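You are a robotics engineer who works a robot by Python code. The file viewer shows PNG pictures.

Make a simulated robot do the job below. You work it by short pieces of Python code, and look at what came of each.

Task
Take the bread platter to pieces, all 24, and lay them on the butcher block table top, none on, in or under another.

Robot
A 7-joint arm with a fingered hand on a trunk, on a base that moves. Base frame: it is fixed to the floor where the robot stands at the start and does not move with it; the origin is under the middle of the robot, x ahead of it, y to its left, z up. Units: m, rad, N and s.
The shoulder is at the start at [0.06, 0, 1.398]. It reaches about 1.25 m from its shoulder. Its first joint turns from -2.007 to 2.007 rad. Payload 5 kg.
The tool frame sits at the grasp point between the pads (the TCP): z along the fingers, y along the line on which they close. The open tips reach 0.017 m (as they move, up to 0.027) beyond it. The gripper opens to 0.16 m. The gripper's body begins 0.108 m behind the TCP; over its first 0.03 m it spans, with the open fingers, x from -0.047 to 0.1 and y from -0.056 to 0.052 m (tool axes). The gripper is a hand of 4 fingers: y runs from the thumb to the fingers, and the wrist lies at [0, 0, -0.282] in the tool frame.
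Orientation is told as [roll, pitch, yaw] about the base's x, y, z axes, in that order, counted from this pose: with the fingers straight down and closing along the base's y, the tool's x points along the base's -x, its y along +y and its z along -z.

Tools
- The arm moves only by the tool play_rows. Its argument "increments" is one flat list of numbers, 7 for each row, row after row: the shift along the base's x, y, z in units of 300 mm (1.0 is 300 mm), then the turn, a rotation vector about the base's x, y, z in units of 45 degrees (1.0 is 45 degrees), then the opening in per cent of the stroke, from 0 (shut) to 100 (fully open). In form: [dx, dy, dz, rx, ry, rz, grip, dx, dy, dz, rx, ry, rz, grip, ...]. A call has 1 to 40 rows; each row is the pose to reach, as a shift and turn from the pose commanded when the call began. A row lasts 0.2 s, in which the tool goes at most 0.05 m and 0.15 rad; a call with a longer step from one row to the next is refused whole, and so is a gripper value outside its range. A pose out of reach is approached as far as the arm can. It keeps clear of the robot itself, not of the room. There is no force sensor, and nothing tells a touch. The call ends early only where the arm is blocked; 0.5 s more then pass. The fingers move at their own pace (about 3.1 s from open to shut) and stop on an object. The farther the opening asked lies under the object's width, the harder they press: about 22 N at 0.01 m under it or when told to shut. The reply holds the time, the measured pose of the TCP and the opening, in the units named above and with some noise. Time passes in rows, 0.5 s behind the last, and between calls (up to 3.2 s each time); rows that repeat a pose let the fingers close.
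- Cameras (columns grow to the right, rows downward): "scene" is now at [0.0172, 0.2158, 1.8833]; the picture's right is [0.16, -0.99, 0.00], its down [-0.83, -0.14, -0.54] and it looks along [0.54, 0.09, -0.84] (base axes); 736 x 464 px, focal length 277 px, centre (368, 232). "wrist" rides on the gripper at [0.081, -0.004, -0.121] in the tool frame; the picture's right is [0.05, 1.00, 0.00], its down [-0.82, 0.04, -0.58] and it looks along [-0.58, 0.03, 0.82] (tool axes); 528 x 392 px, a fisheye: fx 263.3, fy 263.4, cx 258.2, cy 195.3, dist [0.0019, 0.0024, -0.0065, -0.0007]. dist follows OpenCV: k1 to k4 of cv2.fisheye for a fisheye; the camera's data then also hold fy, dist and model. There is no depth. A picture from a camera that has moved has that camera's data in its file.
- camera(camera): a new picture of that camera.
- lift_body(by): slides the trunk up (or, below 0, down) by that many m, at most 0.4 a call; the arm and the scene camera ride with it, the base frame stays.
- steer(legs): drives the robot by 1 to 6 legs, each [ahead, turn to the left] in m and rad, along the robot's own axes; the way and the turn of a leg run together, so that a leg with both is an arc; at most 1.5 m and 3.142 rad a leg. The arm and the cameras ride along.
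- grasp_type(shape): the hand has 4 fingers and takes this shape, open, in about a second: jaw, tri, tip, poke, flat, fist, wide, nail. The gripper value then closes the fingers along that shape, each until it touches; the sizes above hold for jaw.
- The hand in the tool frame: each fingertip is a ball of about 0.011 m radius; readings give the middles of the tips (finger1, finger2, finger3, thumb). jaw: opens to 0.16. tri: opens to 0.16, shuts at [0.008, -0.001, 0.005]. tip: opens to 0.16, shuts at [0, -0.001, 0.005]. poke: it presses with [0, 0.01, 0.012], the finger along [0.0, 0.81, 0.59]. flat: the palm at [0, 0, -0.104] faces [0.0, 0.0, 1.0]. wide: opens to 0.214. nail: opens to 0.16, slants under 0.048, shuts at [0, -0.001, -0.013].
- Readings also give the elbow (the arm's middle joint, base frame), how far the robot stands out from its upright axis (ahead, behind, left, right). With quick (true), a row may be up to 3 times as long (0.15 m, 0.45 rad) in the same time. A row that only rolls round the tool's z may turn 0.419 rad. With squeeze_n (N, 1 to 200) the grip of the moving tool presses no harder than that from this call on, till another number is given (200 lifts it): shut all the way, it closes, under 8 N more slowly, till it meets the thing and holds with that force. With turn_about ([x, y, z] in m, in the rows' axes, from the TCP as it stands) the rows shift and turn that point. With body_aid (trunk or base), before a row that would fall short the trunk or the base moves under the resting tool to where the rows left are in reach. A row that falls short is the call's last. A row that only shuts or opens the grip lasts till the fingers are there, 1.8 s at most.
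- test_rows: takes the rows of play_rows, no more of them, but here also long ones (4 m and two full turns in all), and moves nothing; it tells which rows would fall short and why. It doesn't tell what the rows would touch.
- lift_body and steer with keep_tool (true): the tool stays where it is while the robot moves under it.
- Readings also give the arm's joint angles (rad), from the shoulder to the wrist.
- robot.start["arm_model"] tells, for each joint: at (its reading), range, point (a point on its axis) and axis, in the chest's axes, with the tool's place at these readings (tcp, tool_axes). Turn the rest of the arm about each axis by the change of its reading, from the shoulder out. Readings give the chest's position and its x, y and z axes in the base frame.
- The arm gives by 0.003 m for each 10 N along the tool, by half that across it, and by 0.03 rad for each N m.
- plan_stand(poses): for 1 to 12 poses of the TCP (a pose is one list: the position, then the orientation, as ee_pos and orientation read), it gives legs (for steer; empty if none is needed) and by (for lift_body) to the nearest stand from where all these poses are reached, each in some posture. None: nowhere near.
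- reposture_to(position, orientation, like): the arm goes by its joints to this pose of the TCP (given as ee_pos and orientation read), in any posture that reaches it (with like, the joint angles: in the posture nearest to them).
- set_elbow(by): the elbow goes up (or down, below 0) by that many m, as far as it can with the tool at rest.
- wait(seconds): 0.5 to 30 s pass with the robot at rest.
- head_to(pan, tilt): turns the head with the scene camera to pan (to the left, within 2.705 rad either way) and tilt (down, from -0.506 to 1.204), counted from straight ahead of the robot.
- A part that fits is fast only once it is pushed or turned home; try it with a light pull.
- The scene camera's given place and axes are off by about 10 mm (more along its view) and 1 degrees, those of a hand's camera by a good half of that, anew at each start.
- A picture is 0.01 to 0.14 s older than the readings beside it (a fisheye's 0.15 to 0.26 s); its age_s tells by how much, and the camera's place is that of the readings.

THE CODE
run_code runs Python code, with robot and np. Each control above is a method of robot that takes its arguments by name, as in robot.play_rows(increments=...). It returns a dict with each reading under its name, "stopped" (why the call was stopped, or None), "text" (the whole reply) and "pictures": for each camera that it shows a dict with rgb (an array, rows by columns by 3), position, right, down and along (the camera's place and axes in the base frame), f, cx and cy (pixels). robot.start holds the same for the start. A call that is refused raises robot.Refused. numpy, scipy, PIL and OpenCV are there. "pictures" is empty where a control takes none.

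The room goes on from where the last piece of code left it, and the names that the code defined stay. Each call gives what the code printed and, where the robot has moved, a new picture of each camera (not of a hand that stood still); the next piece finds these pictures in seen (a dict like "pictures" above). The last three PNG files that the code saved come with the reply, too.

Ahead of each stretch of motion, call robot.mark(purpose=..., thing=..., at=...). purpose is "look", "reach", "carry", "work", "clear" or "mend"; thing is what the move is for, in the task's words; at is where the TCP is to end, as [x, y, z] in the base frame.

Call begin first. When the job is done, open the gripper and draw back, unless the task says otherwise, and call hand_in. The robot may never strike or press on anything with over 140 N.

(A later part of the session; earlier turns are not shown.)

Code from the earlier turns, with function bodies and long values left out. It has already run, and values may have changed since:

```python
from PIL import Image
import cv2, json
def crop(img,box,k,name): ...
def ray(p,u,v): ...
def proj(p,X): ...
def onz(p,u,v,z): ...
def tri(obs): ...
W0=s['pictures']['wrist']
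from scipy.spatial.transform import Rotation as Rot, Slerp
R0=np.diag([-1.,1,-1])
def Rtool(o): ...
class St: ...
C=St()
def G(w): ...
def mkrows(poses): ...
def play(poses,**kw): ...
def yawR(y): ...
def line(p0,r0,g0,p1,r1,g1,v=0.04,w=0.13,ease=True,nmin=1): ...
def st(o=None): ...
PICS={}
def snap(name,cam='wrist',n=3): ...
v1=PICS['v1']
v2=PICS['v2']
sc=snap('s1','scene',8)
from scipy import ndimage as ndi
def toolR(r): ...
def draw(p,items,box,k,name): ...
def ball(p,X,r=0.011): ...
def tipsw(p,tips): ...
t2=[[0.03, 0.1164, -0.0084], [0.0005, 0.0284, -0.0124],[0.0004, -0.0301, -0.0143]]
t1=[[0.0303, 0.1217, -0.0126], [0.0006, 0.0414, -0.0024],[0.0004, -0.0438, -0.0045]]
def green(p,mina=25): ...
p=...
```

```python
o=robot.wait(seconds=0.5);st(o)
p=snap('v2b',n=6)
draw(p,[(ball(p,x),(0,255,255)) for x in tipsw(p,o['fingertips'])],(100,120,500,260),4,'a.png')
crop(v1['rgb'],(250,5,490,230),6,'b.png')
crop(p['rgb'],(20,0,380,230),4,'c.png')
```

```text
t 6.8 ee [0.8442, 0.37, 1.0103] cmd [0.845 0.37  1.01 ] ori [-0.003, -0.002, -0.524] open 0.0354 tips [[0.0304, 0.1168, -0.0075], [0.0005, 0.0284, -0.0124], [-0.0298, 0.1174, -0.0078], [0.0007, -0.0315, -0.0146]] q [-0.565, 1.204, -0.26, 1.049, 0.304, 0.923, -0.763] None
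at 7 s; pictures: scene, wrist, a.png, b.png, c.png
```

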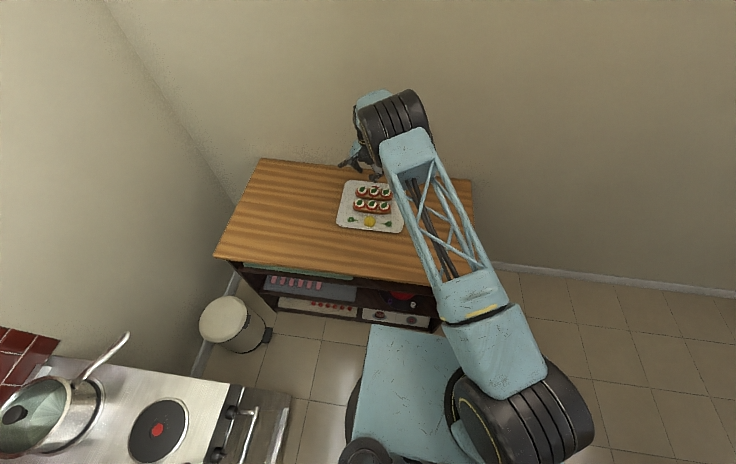

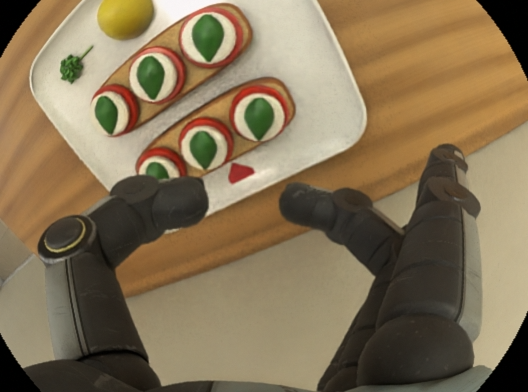

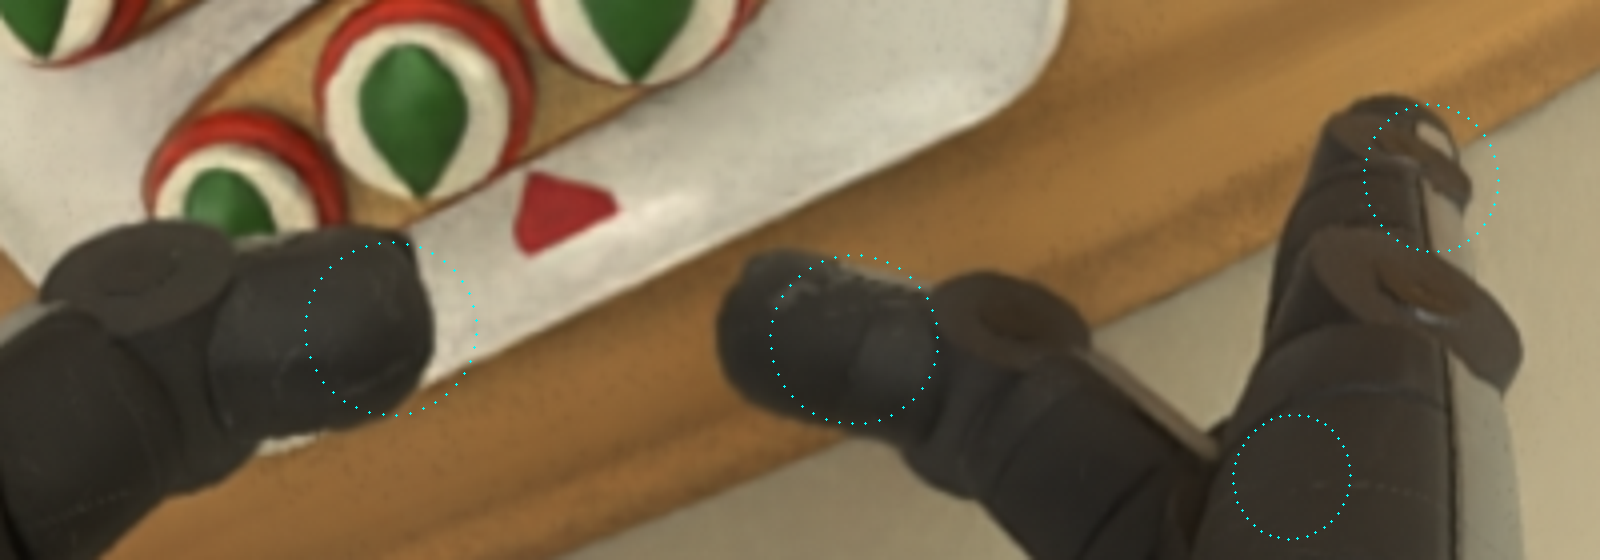

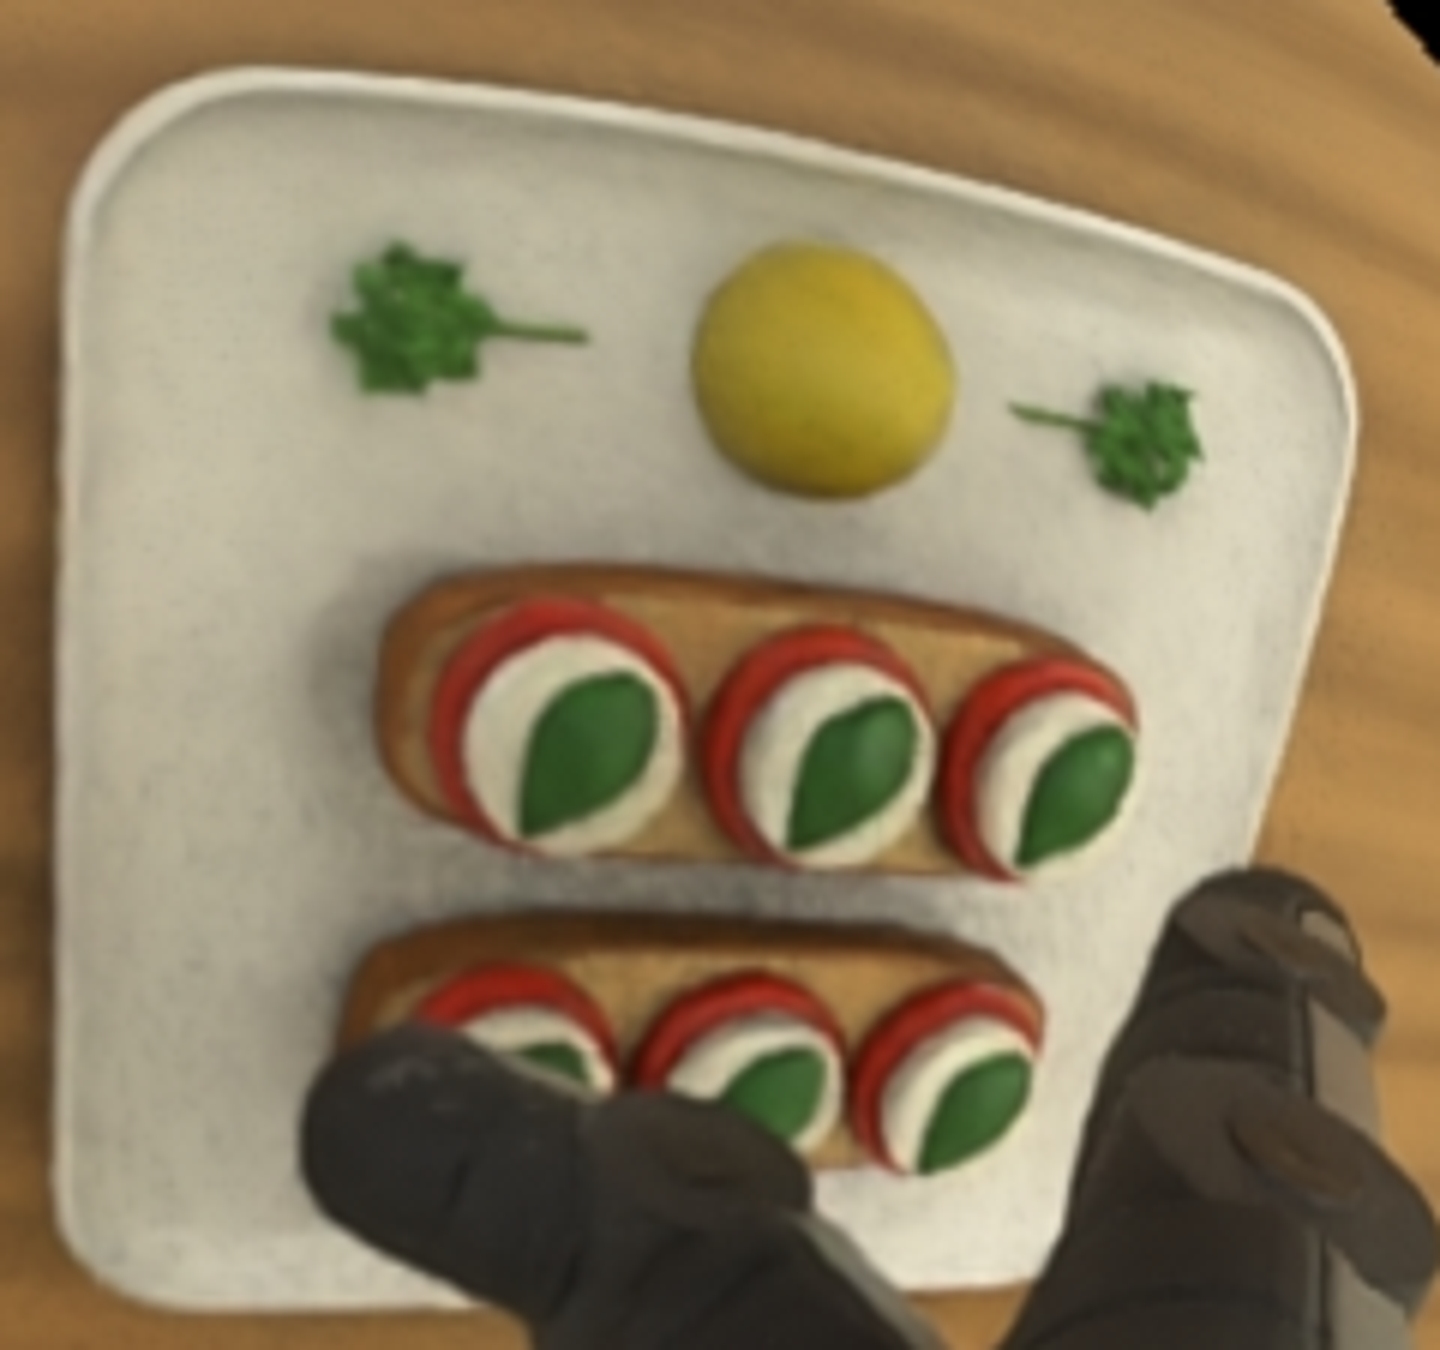

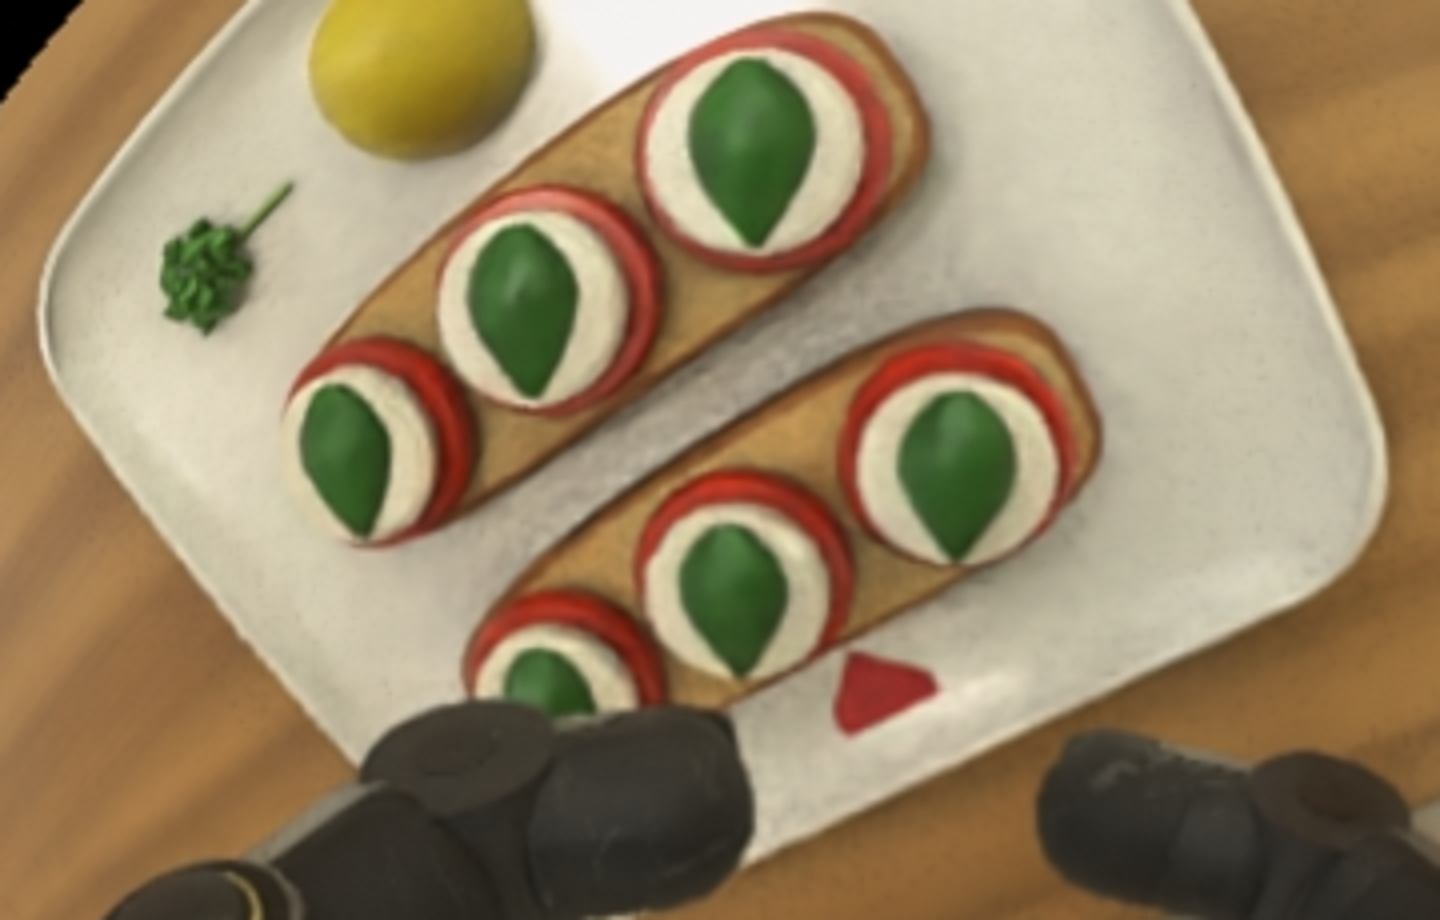

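```python
from scipy.optimize import least_squares
v2b=PICS['v2b']
# nominal mount in the tool frame
MP=np.array([0.081,-0.004,-0.121])
def camR(p): return np.stack([p['right'],p['down'],p['along']],1)
MR=Rot.from_matrix([toolR(Rot.identity()).T@camR(W0),toolR(v1['cmd'][1]).T@camR(v1),toolR(v2b['cmd'][1]).T@camR(v2b)]).mean().as_matrix()
print(MR.T)
for i in range(3):
    q=robot.camera(camera='wrist')['pictures']['wrist'];print(q['position'],q['along'],q['age_s'])
CAL=np.zeros(6)
def corr(p,x=None,extra=None):
    x=CAL if x is None else x
    Rc=Rot.from_matrix(camR(p)).as_matrix();Rt=Rc@MR.T
    q=dict(p);q['position']=p['position']+Rt@x[:3]
    R=Rt@Rot.from_rotvec(x[3:6]).as_matrix()@MR
    if extra is not None:
        q['position']=q['position']+extra[:3];R=Rot.from_rotvec(extra[3:6]).as_matrix()@R
    q['right'],q['down'],q['along']=R[:,0],R[:,1],R[:,2];return q
def px(x,y,x0,y0,k): return (x0+x/k-0.5,y0+y/k-0.5)
g1=green(v1);g2=green(v2b);g0=green(W0)
for g in (g1,g2): print([(round(float(a),1),round(float(b),1),c) for a,b,c,_,_ in g])
def near(g,u,v): 
    b=min(g,key=lambda e:np.hypot(e[0]-u,e[1]-v));return (b[0],b[1])
F={
'NR':[('W0',near(g0,506.8,161.7)),('v1',near(g1,347,129)),('v2b',near(g2,107,113))],
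'NM':[('v1',near(g1,391,133)),('v2b',near(g2,151,76))],
'NL':[('v1',near(g1,429,137)),('v2b',near(g2,209,37))],
'FL':[('W0',near(g0,516.6,190.7)),('v1',near(g1,412,189)),('v2b',near(g2,260,118))],
'FM':[('W0',near(g0,506.2,190.5)),('v2b',near(g2,203,149))],
'sprig':[('W0',near(g0,498.8,124.7)),('v1',near(g1,318,58)),('v2b',near(g2,71,68))],
'stem':[('v1',px(585,338,250,5,6)),('v2b',px(291,184,20,0,4))],
'tNR':[('v1',px(524,838,250,5,6)),('v2b',px(365,538,20,0,4))],
'tNM':[('v1',px(791,852,250,5,6)),('v2b',px(535,399,20,0,4))],
'tNL':[('v1',px(1020,868,250,5,6)),('v2b',px(757,248,20,0,4))],
'tFL':[('v1',px(920,1172,250,5,6)),('v2b',px(957,563,20,0,4))],
}
PICS['W0']=W0
nomcam=dict(W0);nomcam.update(position=MP,right=MR[:,0],down=MR[:,1],along=MR[:,2])
FT=[]
for t,d in [([0.0005,0.0284,-0.0124],(-13.5,-1)),([0.0007,-0.0315,-0.0146],(-11,-1)),([0.0006,0.0414,-0.0024],(-15,1.5)),([0.0004,-0.0438,-0.0045],(-12,-2.5))]:
    pp=v2b if abs(t[1])<0.04 else v1
    FT.append((np.array(t),proj(pp,tipsw(pp,[t])[0])[0]+d))
def BA(F,FT,wf=1/2.):
    names=list(F);views=sorted({v for f in F.values() for v,_ in f})
    X0=np.array([tri([(PICS[v],*uv) for v,uv in F[n]])[0] for n in names])
    def res(z):
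        x=z[:6];E=z[6:6+6*len(views)].reshape(-1,6);X=z[6+6*len(views):].reshape(-1,3)
        cams={v:corr(PICS[v],x,E[i]) for i,v in enumerate(views)}
        r=[x[:3]/0.005,x[3:]/0.012,(E[:,:3]/0.0007).ravel(),(E[:,3:]/0.003).ravel()]
        for n,P in zip(names,X):
            for v,uv in F[n]: r.append((proj(cams[v],P)[0]-uv)/0.6)
        nc=corr(nomcam,x)
        for t,uv in FT: r.append((proj(nc,t)[0]-uv)*wf)
        return np.concatenate(r)
    z=least_squares(res,np.concatenate([np.zeros(6+6*len(views)),X0.ravel()]),x_scale=0.001)
    cov=np.linalg.inv(z.jac.T@z.jac)
    print('cost',z.cost,'cal',z.x[:6],'sd',np.sqrt(np.diag(cov))[:6])
    return z.x[:6],dict(zip(names,z.x[6+6*len(views):].reshape(-1,3))),z
x,X,z=BA(F,FT,1e-6)
CAL,X,z=BA(F,FT)
for k,v in X.items():print(k,v)
print(z.fun[-8:]*2)
```

```text
[[ 0.0511  0.9987  0.0004]
 [-0.8151  0.0419 -0.5778]
 [-0.577   0.0292  0.8162]]
[0.7725 0.4068 1.1304] [ 0.5148 -0.2634 -0.8159] 0.224
[0.7725 0.4068 1.1304] [ 0.5148 -0.2634 -0.8159] 0.224
[0.7725 0.4068 1.1304] [ 0.5148 -0.2634 -0.8159] 0.224
[(318.4, 58.3, 460), (440.2, 78.2, 276), (347.2, 129.4, 417), (391.3, 133.1, 343), (428.9, 136.8, 270), (379.2, 186.5, 171), (412.0, 189.6, 205)]
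[(207.4, 36.0, 1000), (70.1, 68.2, 414), (150.5, 75.6, 800), (106.2, 113.3, 575), (258.7, 116.7, 827), (202.8, 147.9, 675), (156.6, 170.8, 265)]
cost 3.3322329452329362 cal [ 0.0001  0.0062  0.     -0.0137  0.0002 -0.0044] sd [0.0043 0.0034 0.005  0.0042 0.0103 0.0049]
cost 4.968913870931483 cal [ 0.0017  0.0044 -0.0018 -0.0126 -0.002  -0.0074] sd [0.0017 0.0008 0.0018 0.0041 0.01   0.0041]
NR [0.7652 0.2715 0.9317]
NM [0.7626 0.3258 0.9314]
NL [0.7598 0.38   0.9317]
FL [0.8346 0.3839 0.9321]
FM [0.8372 0.3299 0.932 ]
sprig [0.6984 0.2388 0.8942]
stem [0.6965 0.2729 0.8902]
tNR [0.7829 0.263  0.9325]
tNM [0.78   0.3171 0.9324]
tNL [0.7774 0.3714 0.9323]
tFL [0.8524 0.3751 0.9327]
[-0.2134 -0.4908 -0.5617 -0.2145  0.649  -1.7818 -0.0907  2.4451]
at 7 s; pictures: none, as the robot has not moved
```

```python
def ortho(p,z,x0,x1,y0,y1,res=0.0005):
    xs=np.arange(x1,x0,-res);ys=np.arange(y1,y0,-res)
    Xg,Yg=np.meshgrid(xs,ys,indexing='ij')
    uv=proj(p,np.stack([Xg.ravel(),Yg.ravel(),np.full(Xg.size,z)],1)).astype(np.float32)
    return cv2.remap(p['rgb'],uv[:,0].reshape(Xg.shape),uv[:,1].reshape(Xg.shape),cv2.INTER_CUBIC)
def grid(im,x1,y1,res,step=0.02):
    im=im.copy();H,W=im.shape[:2]
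    for x in np.arange(np.floor(x1/step)*step,x1-H*res,-step):
        r=int(round((x1-x)/res));im[min(r,H-1),::4]=(0,255,255);cv2.putText(im,'%.2f'%x,(2,r-2),0,0.4,(0,0,255),1)
    for y in np.arange(np.floor(y1/step)*step,y1-W*res,-step):
        c=int(round((y1-y)/res));im[::4,min(c,W-1)]=(0,255,255);cv2.putText(im,'%.2f'%y,(c+2,12),0,0.4,(0,0,255),1)
    return im
def osave(p,z,x0,x1,y0,y1,res,name,step=0.02):
    Image.fromarray(grid(ortho(p,z,x0,x1,y0,y1,res),x1,y1,res,step)).save(name)
c1=corr(v1,CAL,z.x[12:18]);c2=corr(v2b,CAL,z.x[18:24]);c0=corr(W0,CAL,z.x[6:12])
osave(c1,0.928,0.72,0.88,0.22,0.44,0.0002,'a.png')
osave(c2,0.928,0.72,0.88,0.22,0.44,0.0002,'b.png')
# table height by photo consistency
def ncc(a,b):
    a=cv2.cvtColor(a,cv2.COLOR_RGB2GRAY).astype(float);b=cv2.cvtColor(b,cv2.COLOR_RGB2GRAY).astype(float)
    a=ndi.gaussian_filter(a,2)-ndi.gaussian_filter(a,15);b=ndi.gaussian_filter(b,2)-ndi.gaussian_filter(b,15)
    return (a*b).sum()/np.sqrt((a*a).sum()*(b*b).sum())
for zz in np.arange(0.87,0.905,0.003):
    print(round(zz,3),round(ncc(ortho(c0,zz,0.6,0.8,-0.05,0.12,0.001),ortho(c1,zz,0.6,0.8,-0.05,0.12,0.001)),3),round(ncc(ortho(c2,zz,0.68,0.85,0.17,0.21,0.0005),ortho(c1,zz,0.68,0.85,0.17,0.21,0.0005)),3))
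```

```text
0.87 0.273 0.025
0.873 0.272 0.063
0.876 0.271 0.1
0.879 0.268 0.105
0.882 0.265 0.079
0.885 0.262 0.051
0.888 0.26 0.002
0.891 0.26 -0.084
0.894 0.26 0.015
0.897 0.258 0.48
0.9 0.255 0.743
0.903 0.25 0.294
at 7 s; pictures: a.png, b.png
```

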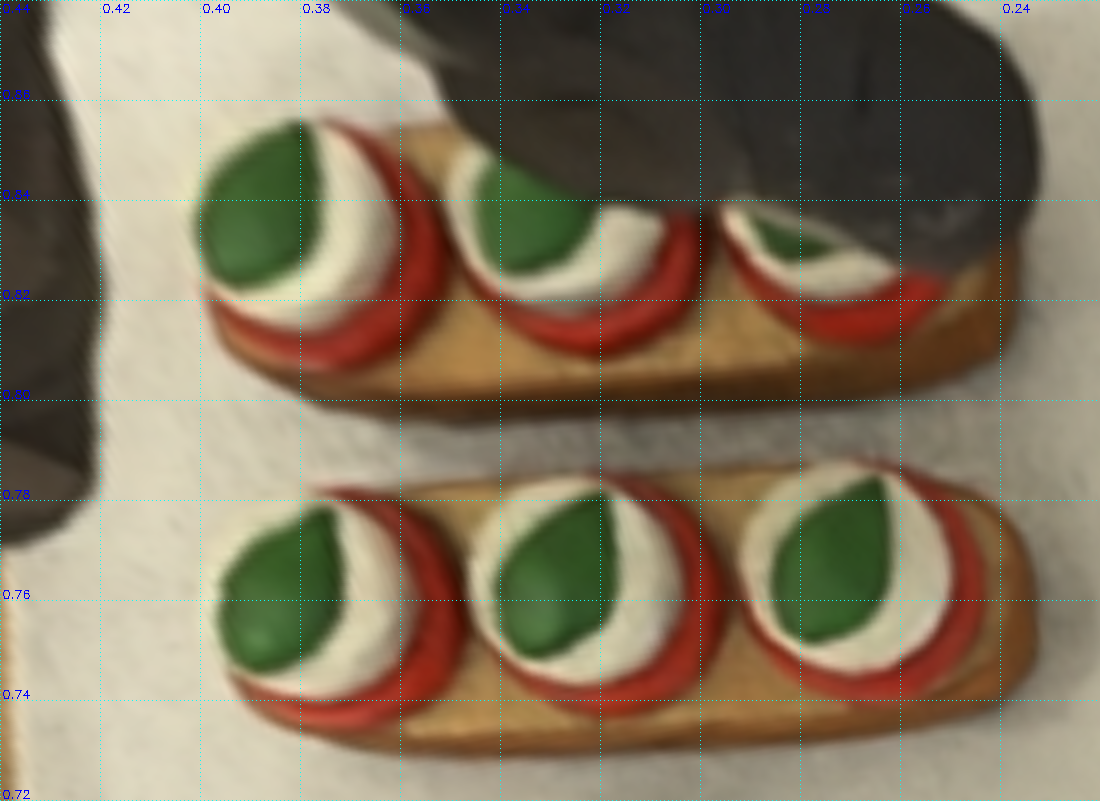

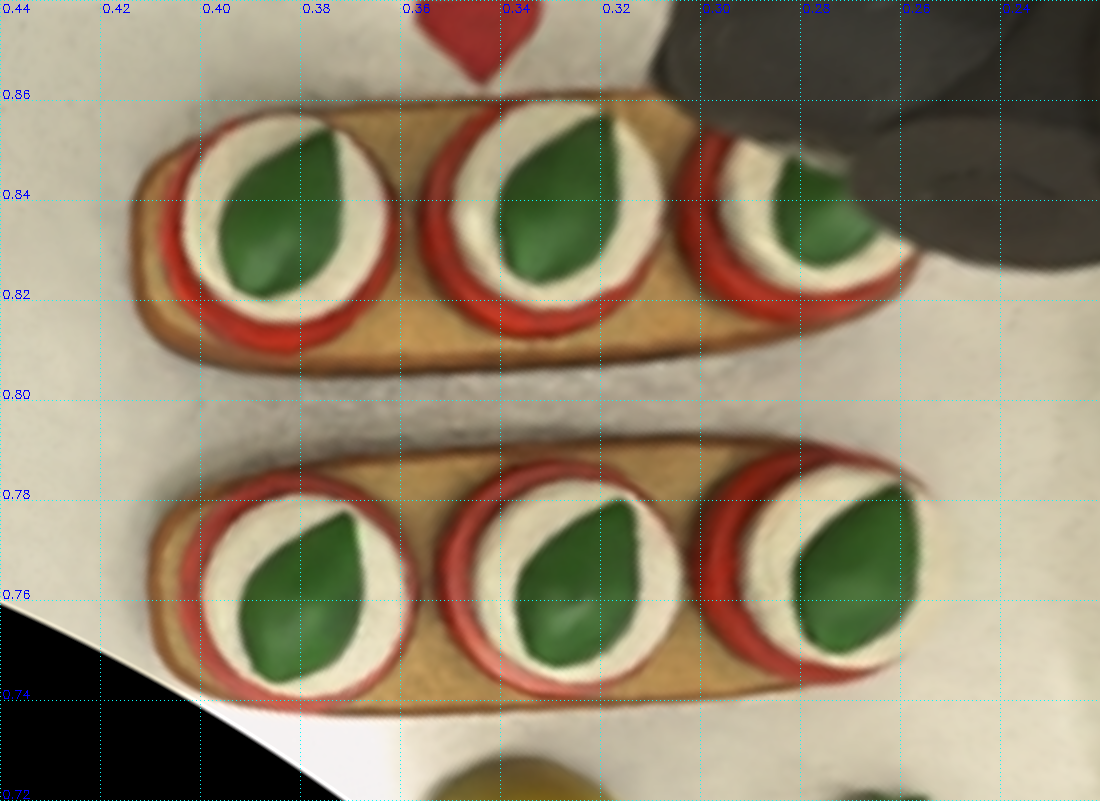

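```python
def feat(p):
    im=p['rgb'].astype(float)+1
    return im
def samp(p,uv):
    im=p['rgb'].astype(np.float32)
    return np.stack([ndi.map_coordinates(im[...,c],[uv[:,1],uv[:,0]],order=1,mode='nearest') for c in range(3)],1)
def edge_pts(p,c,z,kind,r0,r1,n=72):
    out=[]
    rs=np.arange(r0,r1,0.0002)
    for a in np.linspace(0,2*np.pi,n,endpoint=False):
        P=np.stack([c[0]+rs*np.cos(a),c[1]+rs*np.sin(a),np.full(len(rs),z)],1);uv=proj(p,P);s=samp(p,uv)+1
        R,Gc,B=s.T
        if kind=='moz':  # white -> not white, going outward
            w=(B/R>0.62)&(Gc/R<1.06)&(R>85);f=B
            idx=np.nonzero(w[:-1]&~w[1:]&(Gc[1:]/R[1:]<1.0))[0]
            if len(idx)==0: continue
            i=idx[0];lo=max(0,i-8);hi=min(len(rs)-1,i+6)
            j=lo+np.argmin(np.diff(Gc[lo:hi+1]));out.append((uv[j]+uv[j+1])/2)
        elif kind=='tom':
            w=(Gc/R<0.5)
            idx=np.nonzero(w[:-1]&~w[1:])[0]
            if len(idx)==0: continue
            out.append(uv[idx[0]])
        elif kind=='leaf':
            w=Gc/R>1.1
            idx=np.nonzero(w[:-1]&~w[1:])[0]
            if len(idx)==0: continue
            i=idx[0];lo=max(0,i-6);hi=min(len(rs)-1,i+8)
            j=lo+np.argmax(np.diff(R[lo:hi+1]));out.append((uv[j]+uv[j+1])/2)
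    return np.array(out)
def cyl_res(q,rays):
    o,d=rays;zs=np.linspace(q[3],q[4],9)
    P=o[:,None,:2]+d[:,None,:2]*((zs[None,:]-o[:,2:3])/d[:,2:3])[...,None]
    return np.linalg.norm(P-q[:2],axis=2).min(1)-q[2]
def rays_of(lst):
    O=[];D=[]
    for p,uv in lst:
        for u,v in uv:
            o,d=ray(p,u,v);O.append(o);D.append(d)
    return np.array(O),np.array(D)
cent={'NR':(0.766,0.270),'NM':(0.7635,0.3245),'NL':(0.761,0.379),'FL':(0.836,0.383),'FM':(0.8385,0.329)}
it1=[];it2=[]
for k in ['NR','NM','NL','FL']:
    for kind,z0,z1,r,ra,rb in (('moz',0.922,0.930,0.0205,0.012,0.03),('tom',0.914,0.922,0.025,0.016,0.034)):
        l=[(c,edge_pts(c,cent[k],(z0+z1)/2,kind,ra,rb)) for c in (c1,c2)]
        it1.append((l[0][1],(0,255,255)));it2.append((l[1][1],(0,255,255)))
        R=rays_of(l)
        f=least_squares(cyl_res,[*cent[k],r,z0,z1],args=(R,),loss='cauchy',f_scale=0.0004,x_scale=0.001)
        print(k,kind,f.x,np.median(abs(f.fun)))
draw(c1,it1,(300,90,450,210),8,'a.png');draw(c2,it2,(80,0,310,180),6,'b.png')
```

```text
NR moz [0.7661 0.2704 0.02   0.9265 0.9311] 0.0002846337802621859
NR tom [0.767  0.271  0.0242 0.9157 0.9198] 0.00024971958903183787
NM moz [0.7638 0.325  0.0199 0.9258 0.93  ] 0.0002323609569278122
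NM tom [0.7643 0.3249 0.0243 0.9154 0.917 ] 0.0001962197580724391
NL moz [0.761  0.3795 0.0199 0.9251 0.9311] 0.0001500060097617134
NL tom [0.7613 0.3788 0.0242 0.9161 0.9161] 0.00023801690582776758
FL moz [0.8362 0.3833 0.0201 0.9254 0.9292] 0.0001952854125592124
FL tom [0.8358 0.3832 0.0239 0.9155 0.9226] 0.0002461035782147739
at 7 s; pictures: a.png, b.png
```

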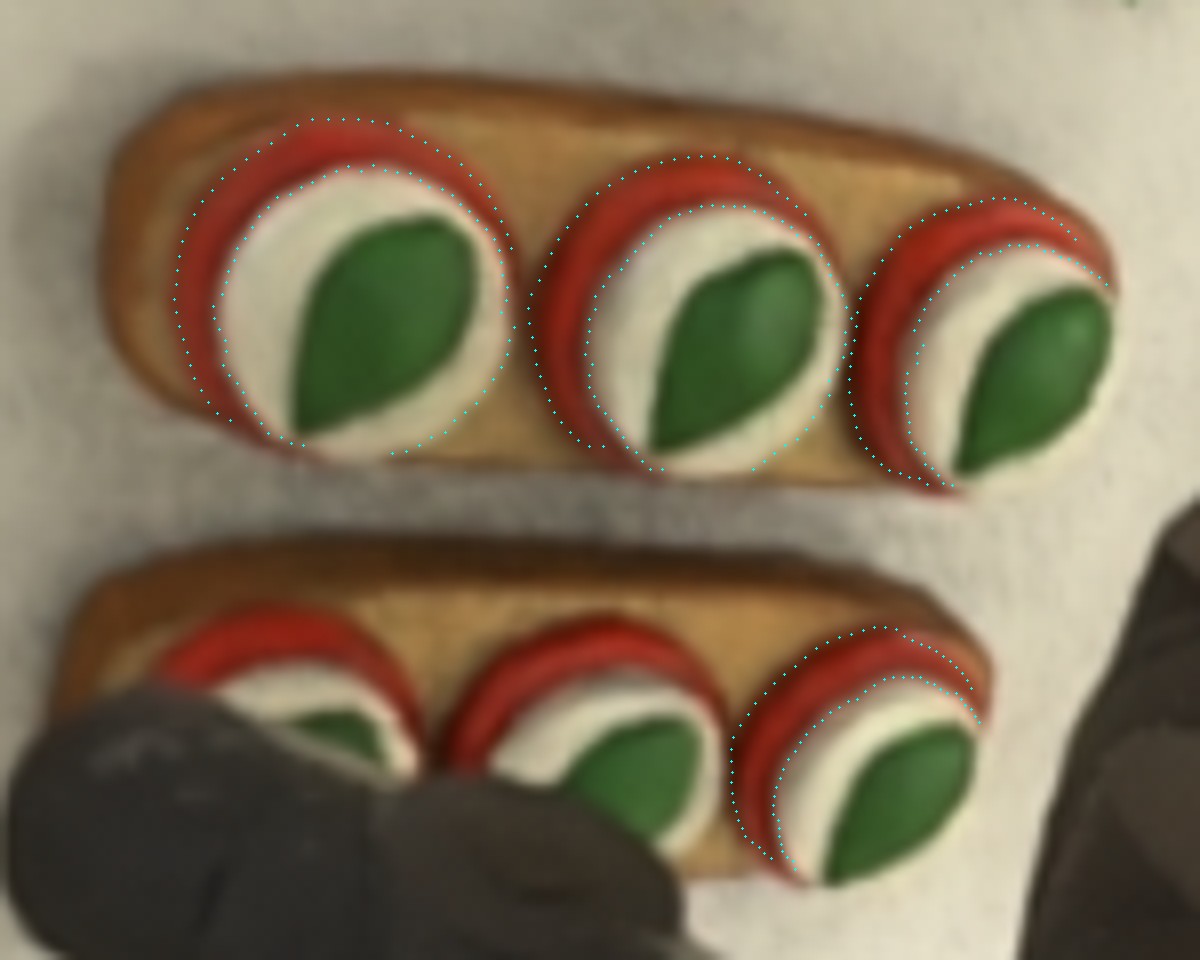

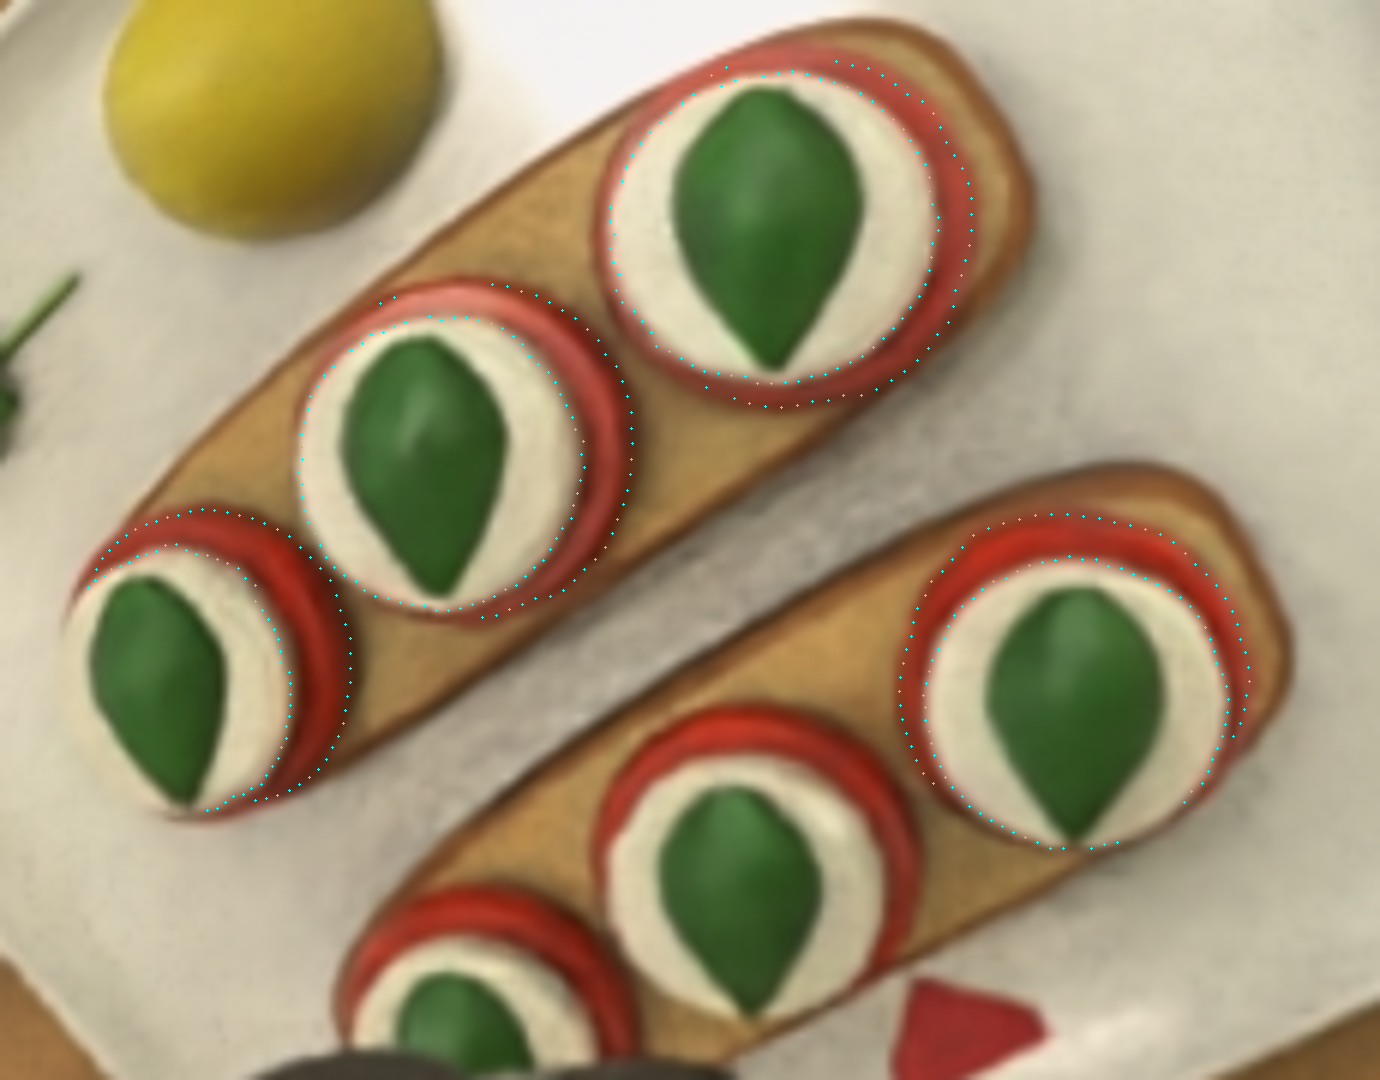

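```python
MID=np.array([0.0004,-0.0012,0])
def tcp_for(xy,z,yaw):
    d=toolR(yawR(yaw))@MID;return np.array([xy[0]-d[0],xy[1]-d[1],z])
T=tcp_for((0.8340,0.3842),0.942,-26)
robot.mark(purpose='reach',thing='basil leaf',at=[float(T[0]),float(T[1]),0.931])
o=play(line(C.p,C.r,C.g,T,yawR(-26),G(0.032),v=0.02));st()
p=snap('l1');pc=corr(p)
tips=[np.array(o['ee_pos'])+Rtool(o['orientation'])@np.array(t) for t in o['fingertips']]
draw(pc,[(ball(pc,x),(0,255,255)) for x in tips[1:4:2]]+[(proj(pc,[0.8346,0.3839,0.932]),(255,255,0))],(140,120,360,260),6,'a.png')
```

```text
t 8.4 ee [0.8362, 0.3847, 0.9403] cmd [0.8349 0.3851 0.942 ] ori [0.002, 0.005, -0.45] open 0.0314 tips [[0.0301, 0.1249, -0.0149], [0.0005, 0.0261, -0.0109], [-0.0291, 0.1243, -0.0147], [0.0007, -0.0276, -0.0136]] q [-0.564, 1.297, -0.222, 1.009, 0.286, 0.864, -0.805] None
at 8 s; pictures: scene, wrist, a.png
```

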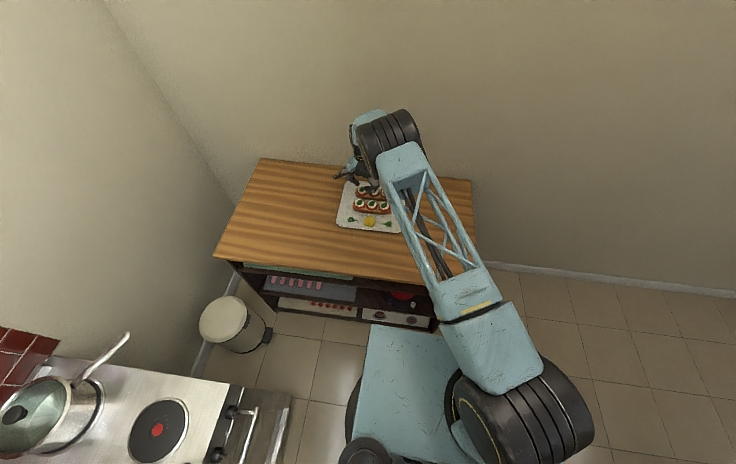

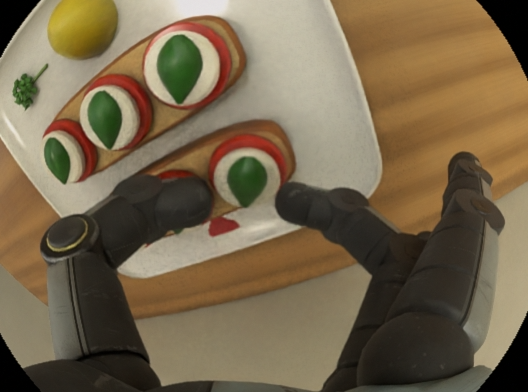

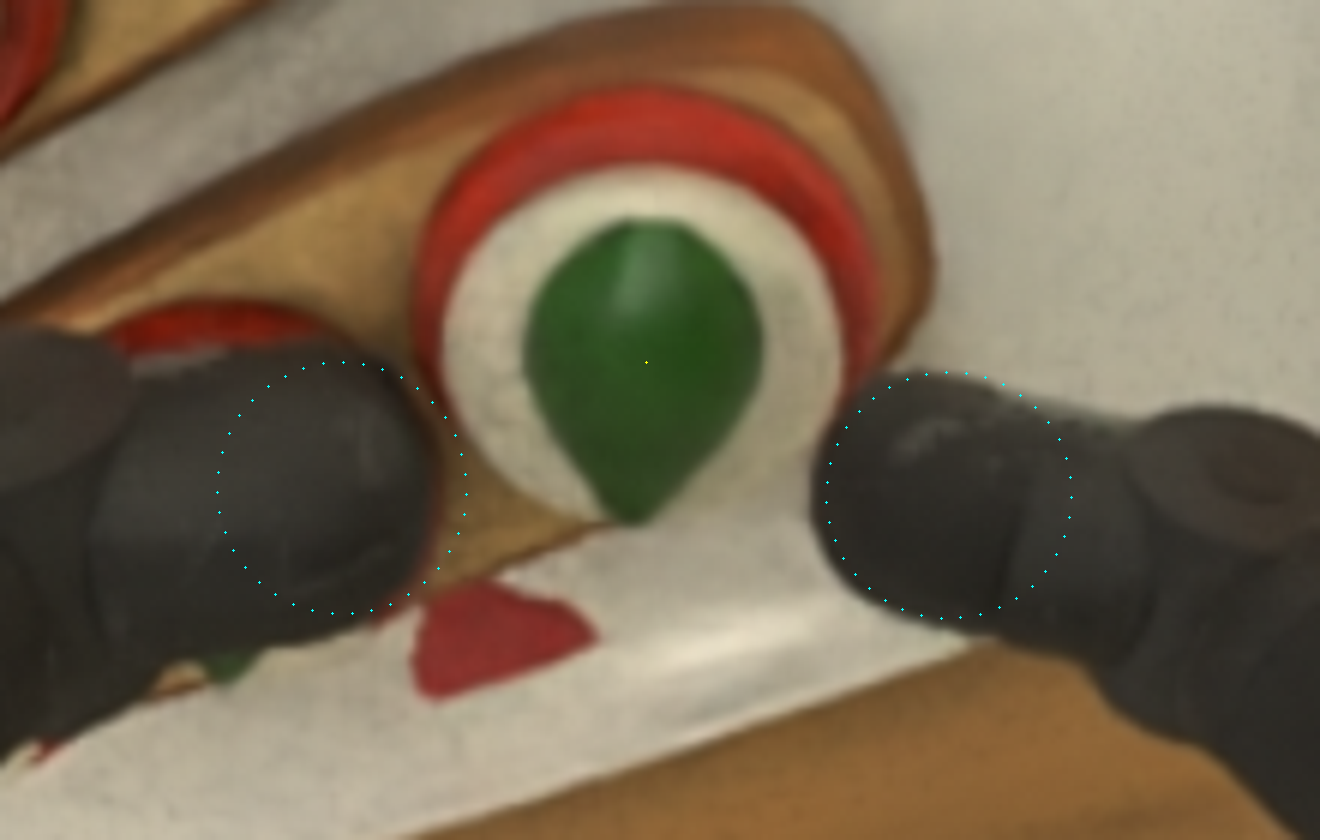

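```python
def step(dz,g=None,**kw):
    o=play([(C.p+[0,0,dz],C.r,C.g if g is None else g)],**kw);st();return o
for dz in (-0.006,-0.003,-0.002):
    o=step(dz)
p=snap('l2');pc=corr(p)
tips=[np.array(o['ee_pos'])+Rtool(o['orientation'])@np.array(t) for t in o['fingertips']]
draw(pc,[(ball(pc,x),(0,255,255)) for x in tips[1:4:2]]+[(proj(pc,[0.8346,0.3839,0.932]),(255,255,0))],(140,120,360,260),6,'a.png')
```

```text
t 9.0 ee [0.8344, 0.3849, 0.9372] cmd [0.8349 0.3851 0.936 ] ori [0.002, 0.005, -0.45] open 0.0314 tips [[0.0301, 0.1249, -0.0149], [0.0005, 0.0261, -0.0109], [-0.0291, 0.1243, -0.0147], [0.0007, -0.0276, -0.0136]] q [-0.564, 1.306, -0.22, 1.002, 0.286, 0.86, -0.803] None
t 9.6 ee [0.8349, 0.3854, 0.934] cmd [0.8349 0.3851 0.933 ] ori [0.002, 0.005, -0.45] open 0.0314 tips [[0.0301, 0.1249, -0.0149], [0.0005, 0.0261, -0.0109], [-0.0291, 0.1243, -0.0147], [0.0007, -0.0276, -0.0136]] q [-0.562, 1.311, -0.22, 0.998, 0.286, 0.86, -0.803] None
t 10.8 ee [0.8335, 0.3849, 0.9311] cmd [0.8349 0.3851 0.931 ] ori [0.002, 0.005, -0.45] open 0.0314 tips [[0.0301, 0.1249, -0.0149], [0.0005, 0.0261, -0.0109], [-0.0291, 0.1243, -0.0147], [0.0007, -0.0276, -0.0136]] q [-0.576, 1.316, -0.248, 0.998, 0.323, 0.862, -0.822] None
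at 11 s; pictures: scene, wrist, a.png
```

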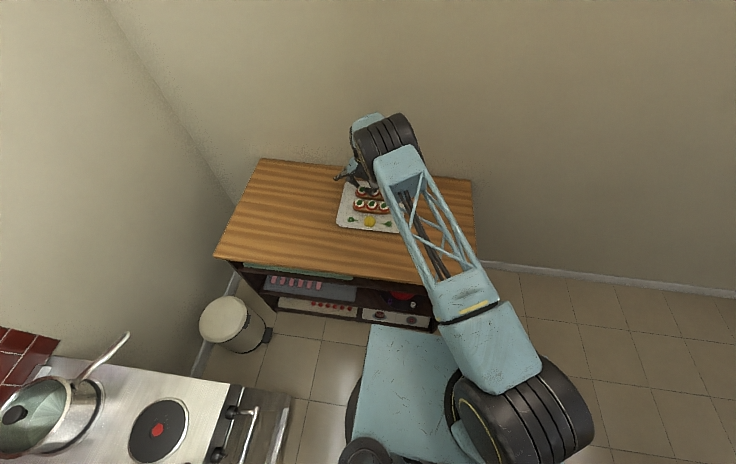

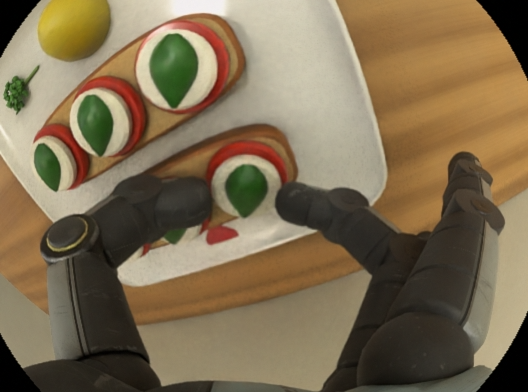

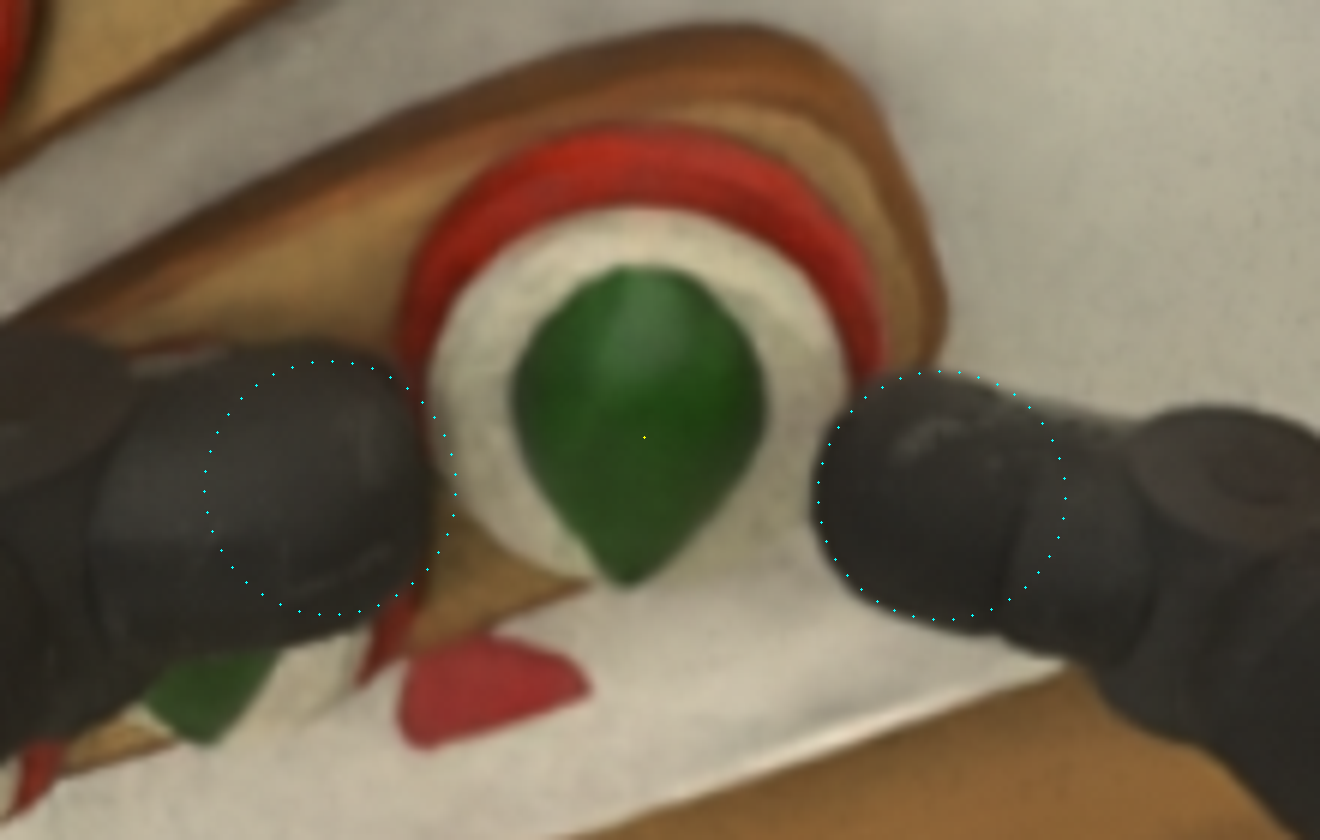

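```python
base_t=np.array(o['fingertips'])
for dz in (-0.0015,-0.0015,-0.0015):
    o=step(dz)
    if abs(np.array(o['fingertips'])-base_t).max()>0.0003 or o['ee_pos'][2]-C.p[2]>0.0022: break
p=snap('l3');pc=corr(p)
tips=[np.array(o['ee_pos'])+Rtool(o['orientation'])@np.array(t) for t in o['fingertips']]
draw(pc,[(ball(pc,x),(0,255,255)) for x in tips[1:4:2]]+[(proj(pc,[0.8346,0.3839,0.932]),(255,255,0))],(140,120,360,260),6,'a.png')
```

```text
t 11.4 ee [0.8354, 0.3835, 0.9285] cmd [0.8349 0.3851 0.9295] ori [0.002, 0.005, -0.45] open 0.0314 tips [[0.0301, 0.1249, -0.0149], [0.0005, 0.0261, -0.0109], [-0.0291, 0.1243, -0.0147], [0.0007, -0.0276, -0.0136]] q [-0.574, 1.318, -0.248, 0.997, 0.323, 0.86, -0.822] None
t 11.8 ee [0.8361, 0.3843, 0.9271] cmd [0.8349 0.3851 0.928 ] ori [0.002, 0.005, -0.45] open 0.0314 tips [[0.0301, 0.1249, -0.0149], [0.0005, 0.0261, -0.0109], [-0.0291, 0.1243, -0.0147], [0.0007, -0.0276, -0.0136]] q [-0.574, 1.321, -0.246, 0.993, 0.323, 0.86, -0.822] None
t 12.4 ee [0.8365, 0.3843, 0.9276] cmd [0.8349 0.3851 0.9265] ori [0.002, 0.005, -0.45] open 0.0314 tips [[0.0301, 0.1249, -0.0149], [0.0005, 0.0261, -0.0109], [-0.0291, 0.1243, -0.0147], [0.0007, -0.0276, -0.0136]] q [-0.574, 1.323, -0.246, 0.993, 0.321, 0.86, -0.82] None
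at 12 s; pictures: scene, wrist, a.png
```

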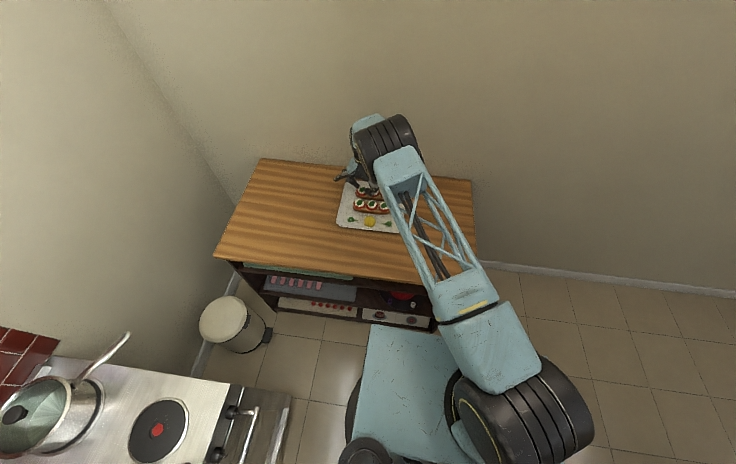

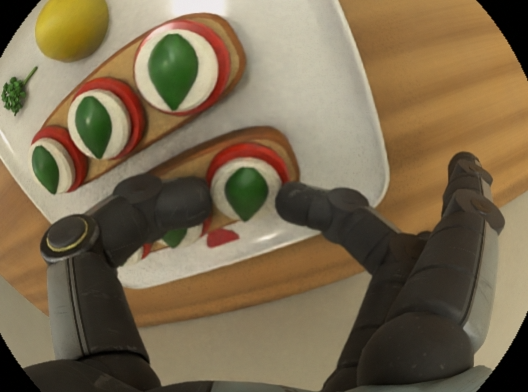

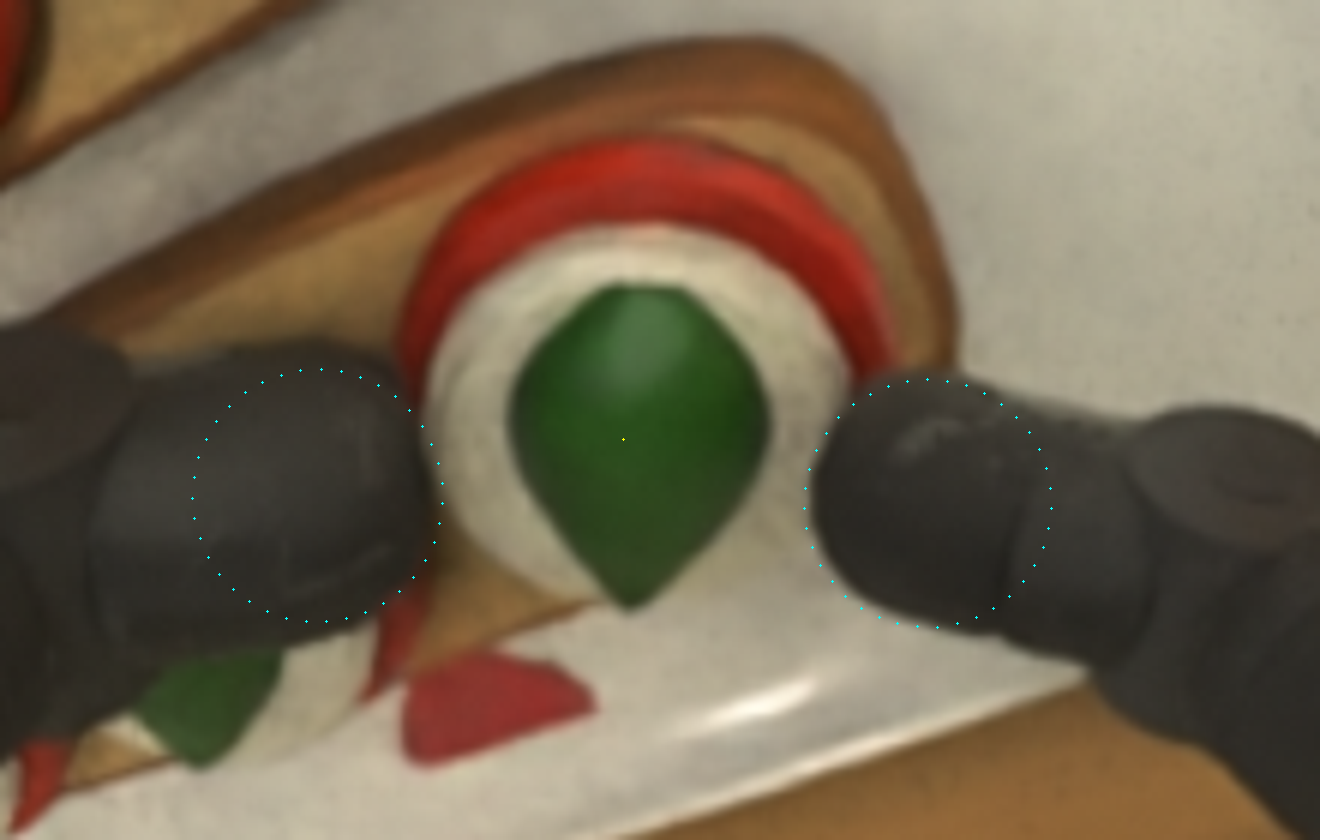

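```python
def pnp(p,obs,sp=0.003,sr=0.004):
    def res(e):
        c=corr(p,CAL,e);return np.concatenate([e[:3]/sp,e[3:]/sr]+[(proj(c,P)[0]-uv)/0.3 for P,uv in obs])
    f=least_squares(res,np.zeros(6),x_scale=0.001);c=corr(p,CAL,f.x)
    return c,f
def cam2tool(c):
    Rm=Rot.from_rotvec(CAL[3:]).as_matrix()@MR;Rt=camR(c)@Rm.T
    return c['position']-Rt@(MP+CAL[:3]),Rot.from_matrix(Rt@R0).as_euler('xyz')
for nm in ('v2b','l1','l2','l3'):
    p=PICS[nm];g=green(p);c=corr(p)
    obs=[(X[k],np.array(near(g,*proj(c,X[k])[0]))) for k in ('NR','NM','NL','FL','sprig')]
    c,f=pnp(p,obs);print(nm,p['cmd'][0],*cam2tool(c),round(f.cost,2),np.hypot(*(obs[3][1]-obs[2][1])),obs[3][1])
```

```text
v2b [0.845 0.37  1.01 ] [0.8453 0.3696 1.0096] [ 0.0006 -0.0011 -0.5222] 0.48 95.61247100964263 [258.6929 116.6965]
l1 [0.8349 0.3851 0.942 ] [0.8346 0.3839 0.9414] [ 0.0036  0.0005 -0.4545] 6.86 131.74380254168392 [246.6257 179.1588]
l2 [0.8349 0.3851 0.931 ] [0.8353 0.3838 0.9307] [ 0.0057  0.0031 -0.4507] 12.35 140.93303864439173 [245.8184 188.2737]
l3 [0.8349 0.3851 0.9265] [0.8349 0.3836 0.9281] [ 0.0087  0.0029 -0.4497] 18.04 142.8852373511647 [246.0355 191.2254]
at 12 s; pictures: none, as the robot has not moved
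```

```python
o=play([(C.p+[0,0,-0.0005],C.r,0)],squeeze_n=5);st()
o=play([(C.p,C.r,0)],squeeze_n=5);st()
def look(name,box=(140,120,360,260),k=5,n=3,fn='a.png'):
    p=snap(name,n=n);crop(p['rgb'],box,k,fn);return p
look('l4');
```

```text
t 13.6 ee [0.8365, 0.3841, 0.9276] cmd [0.8349 0.3851 0.926 ] ori [0.002, 0.005, -0.45] open 0.0197 tips [[0.0309, 0.1135, -0.0049], [0.0003, 0.0163, -0.0136], [-0.0294, 0.1125, -0.005], [0.0003, -0.023, -0.0146]] q [-0.574, 1.323, -0.246, 0.993, 0.321, 0.86, -0.82] None
t 14.3 ee [0.8365, 0.3842, 0.9281] cmd [0.8349 0.3851 0.926 ] ori [0.002, 0.005, -0.45] open 0.0161 tips [[0.0295, 0.1151, -0.0074], [0.0008, 0.0174, -0.012], [-0.0304, 0.1149, -0.0069], [0.0002, -0.0224, -0.0134]] q [-0.574, 1.323, -0.246, 0.993, 0.321, 0.86, -0.82] None
at 14 s; pictures: scene, wrist, a.png
```

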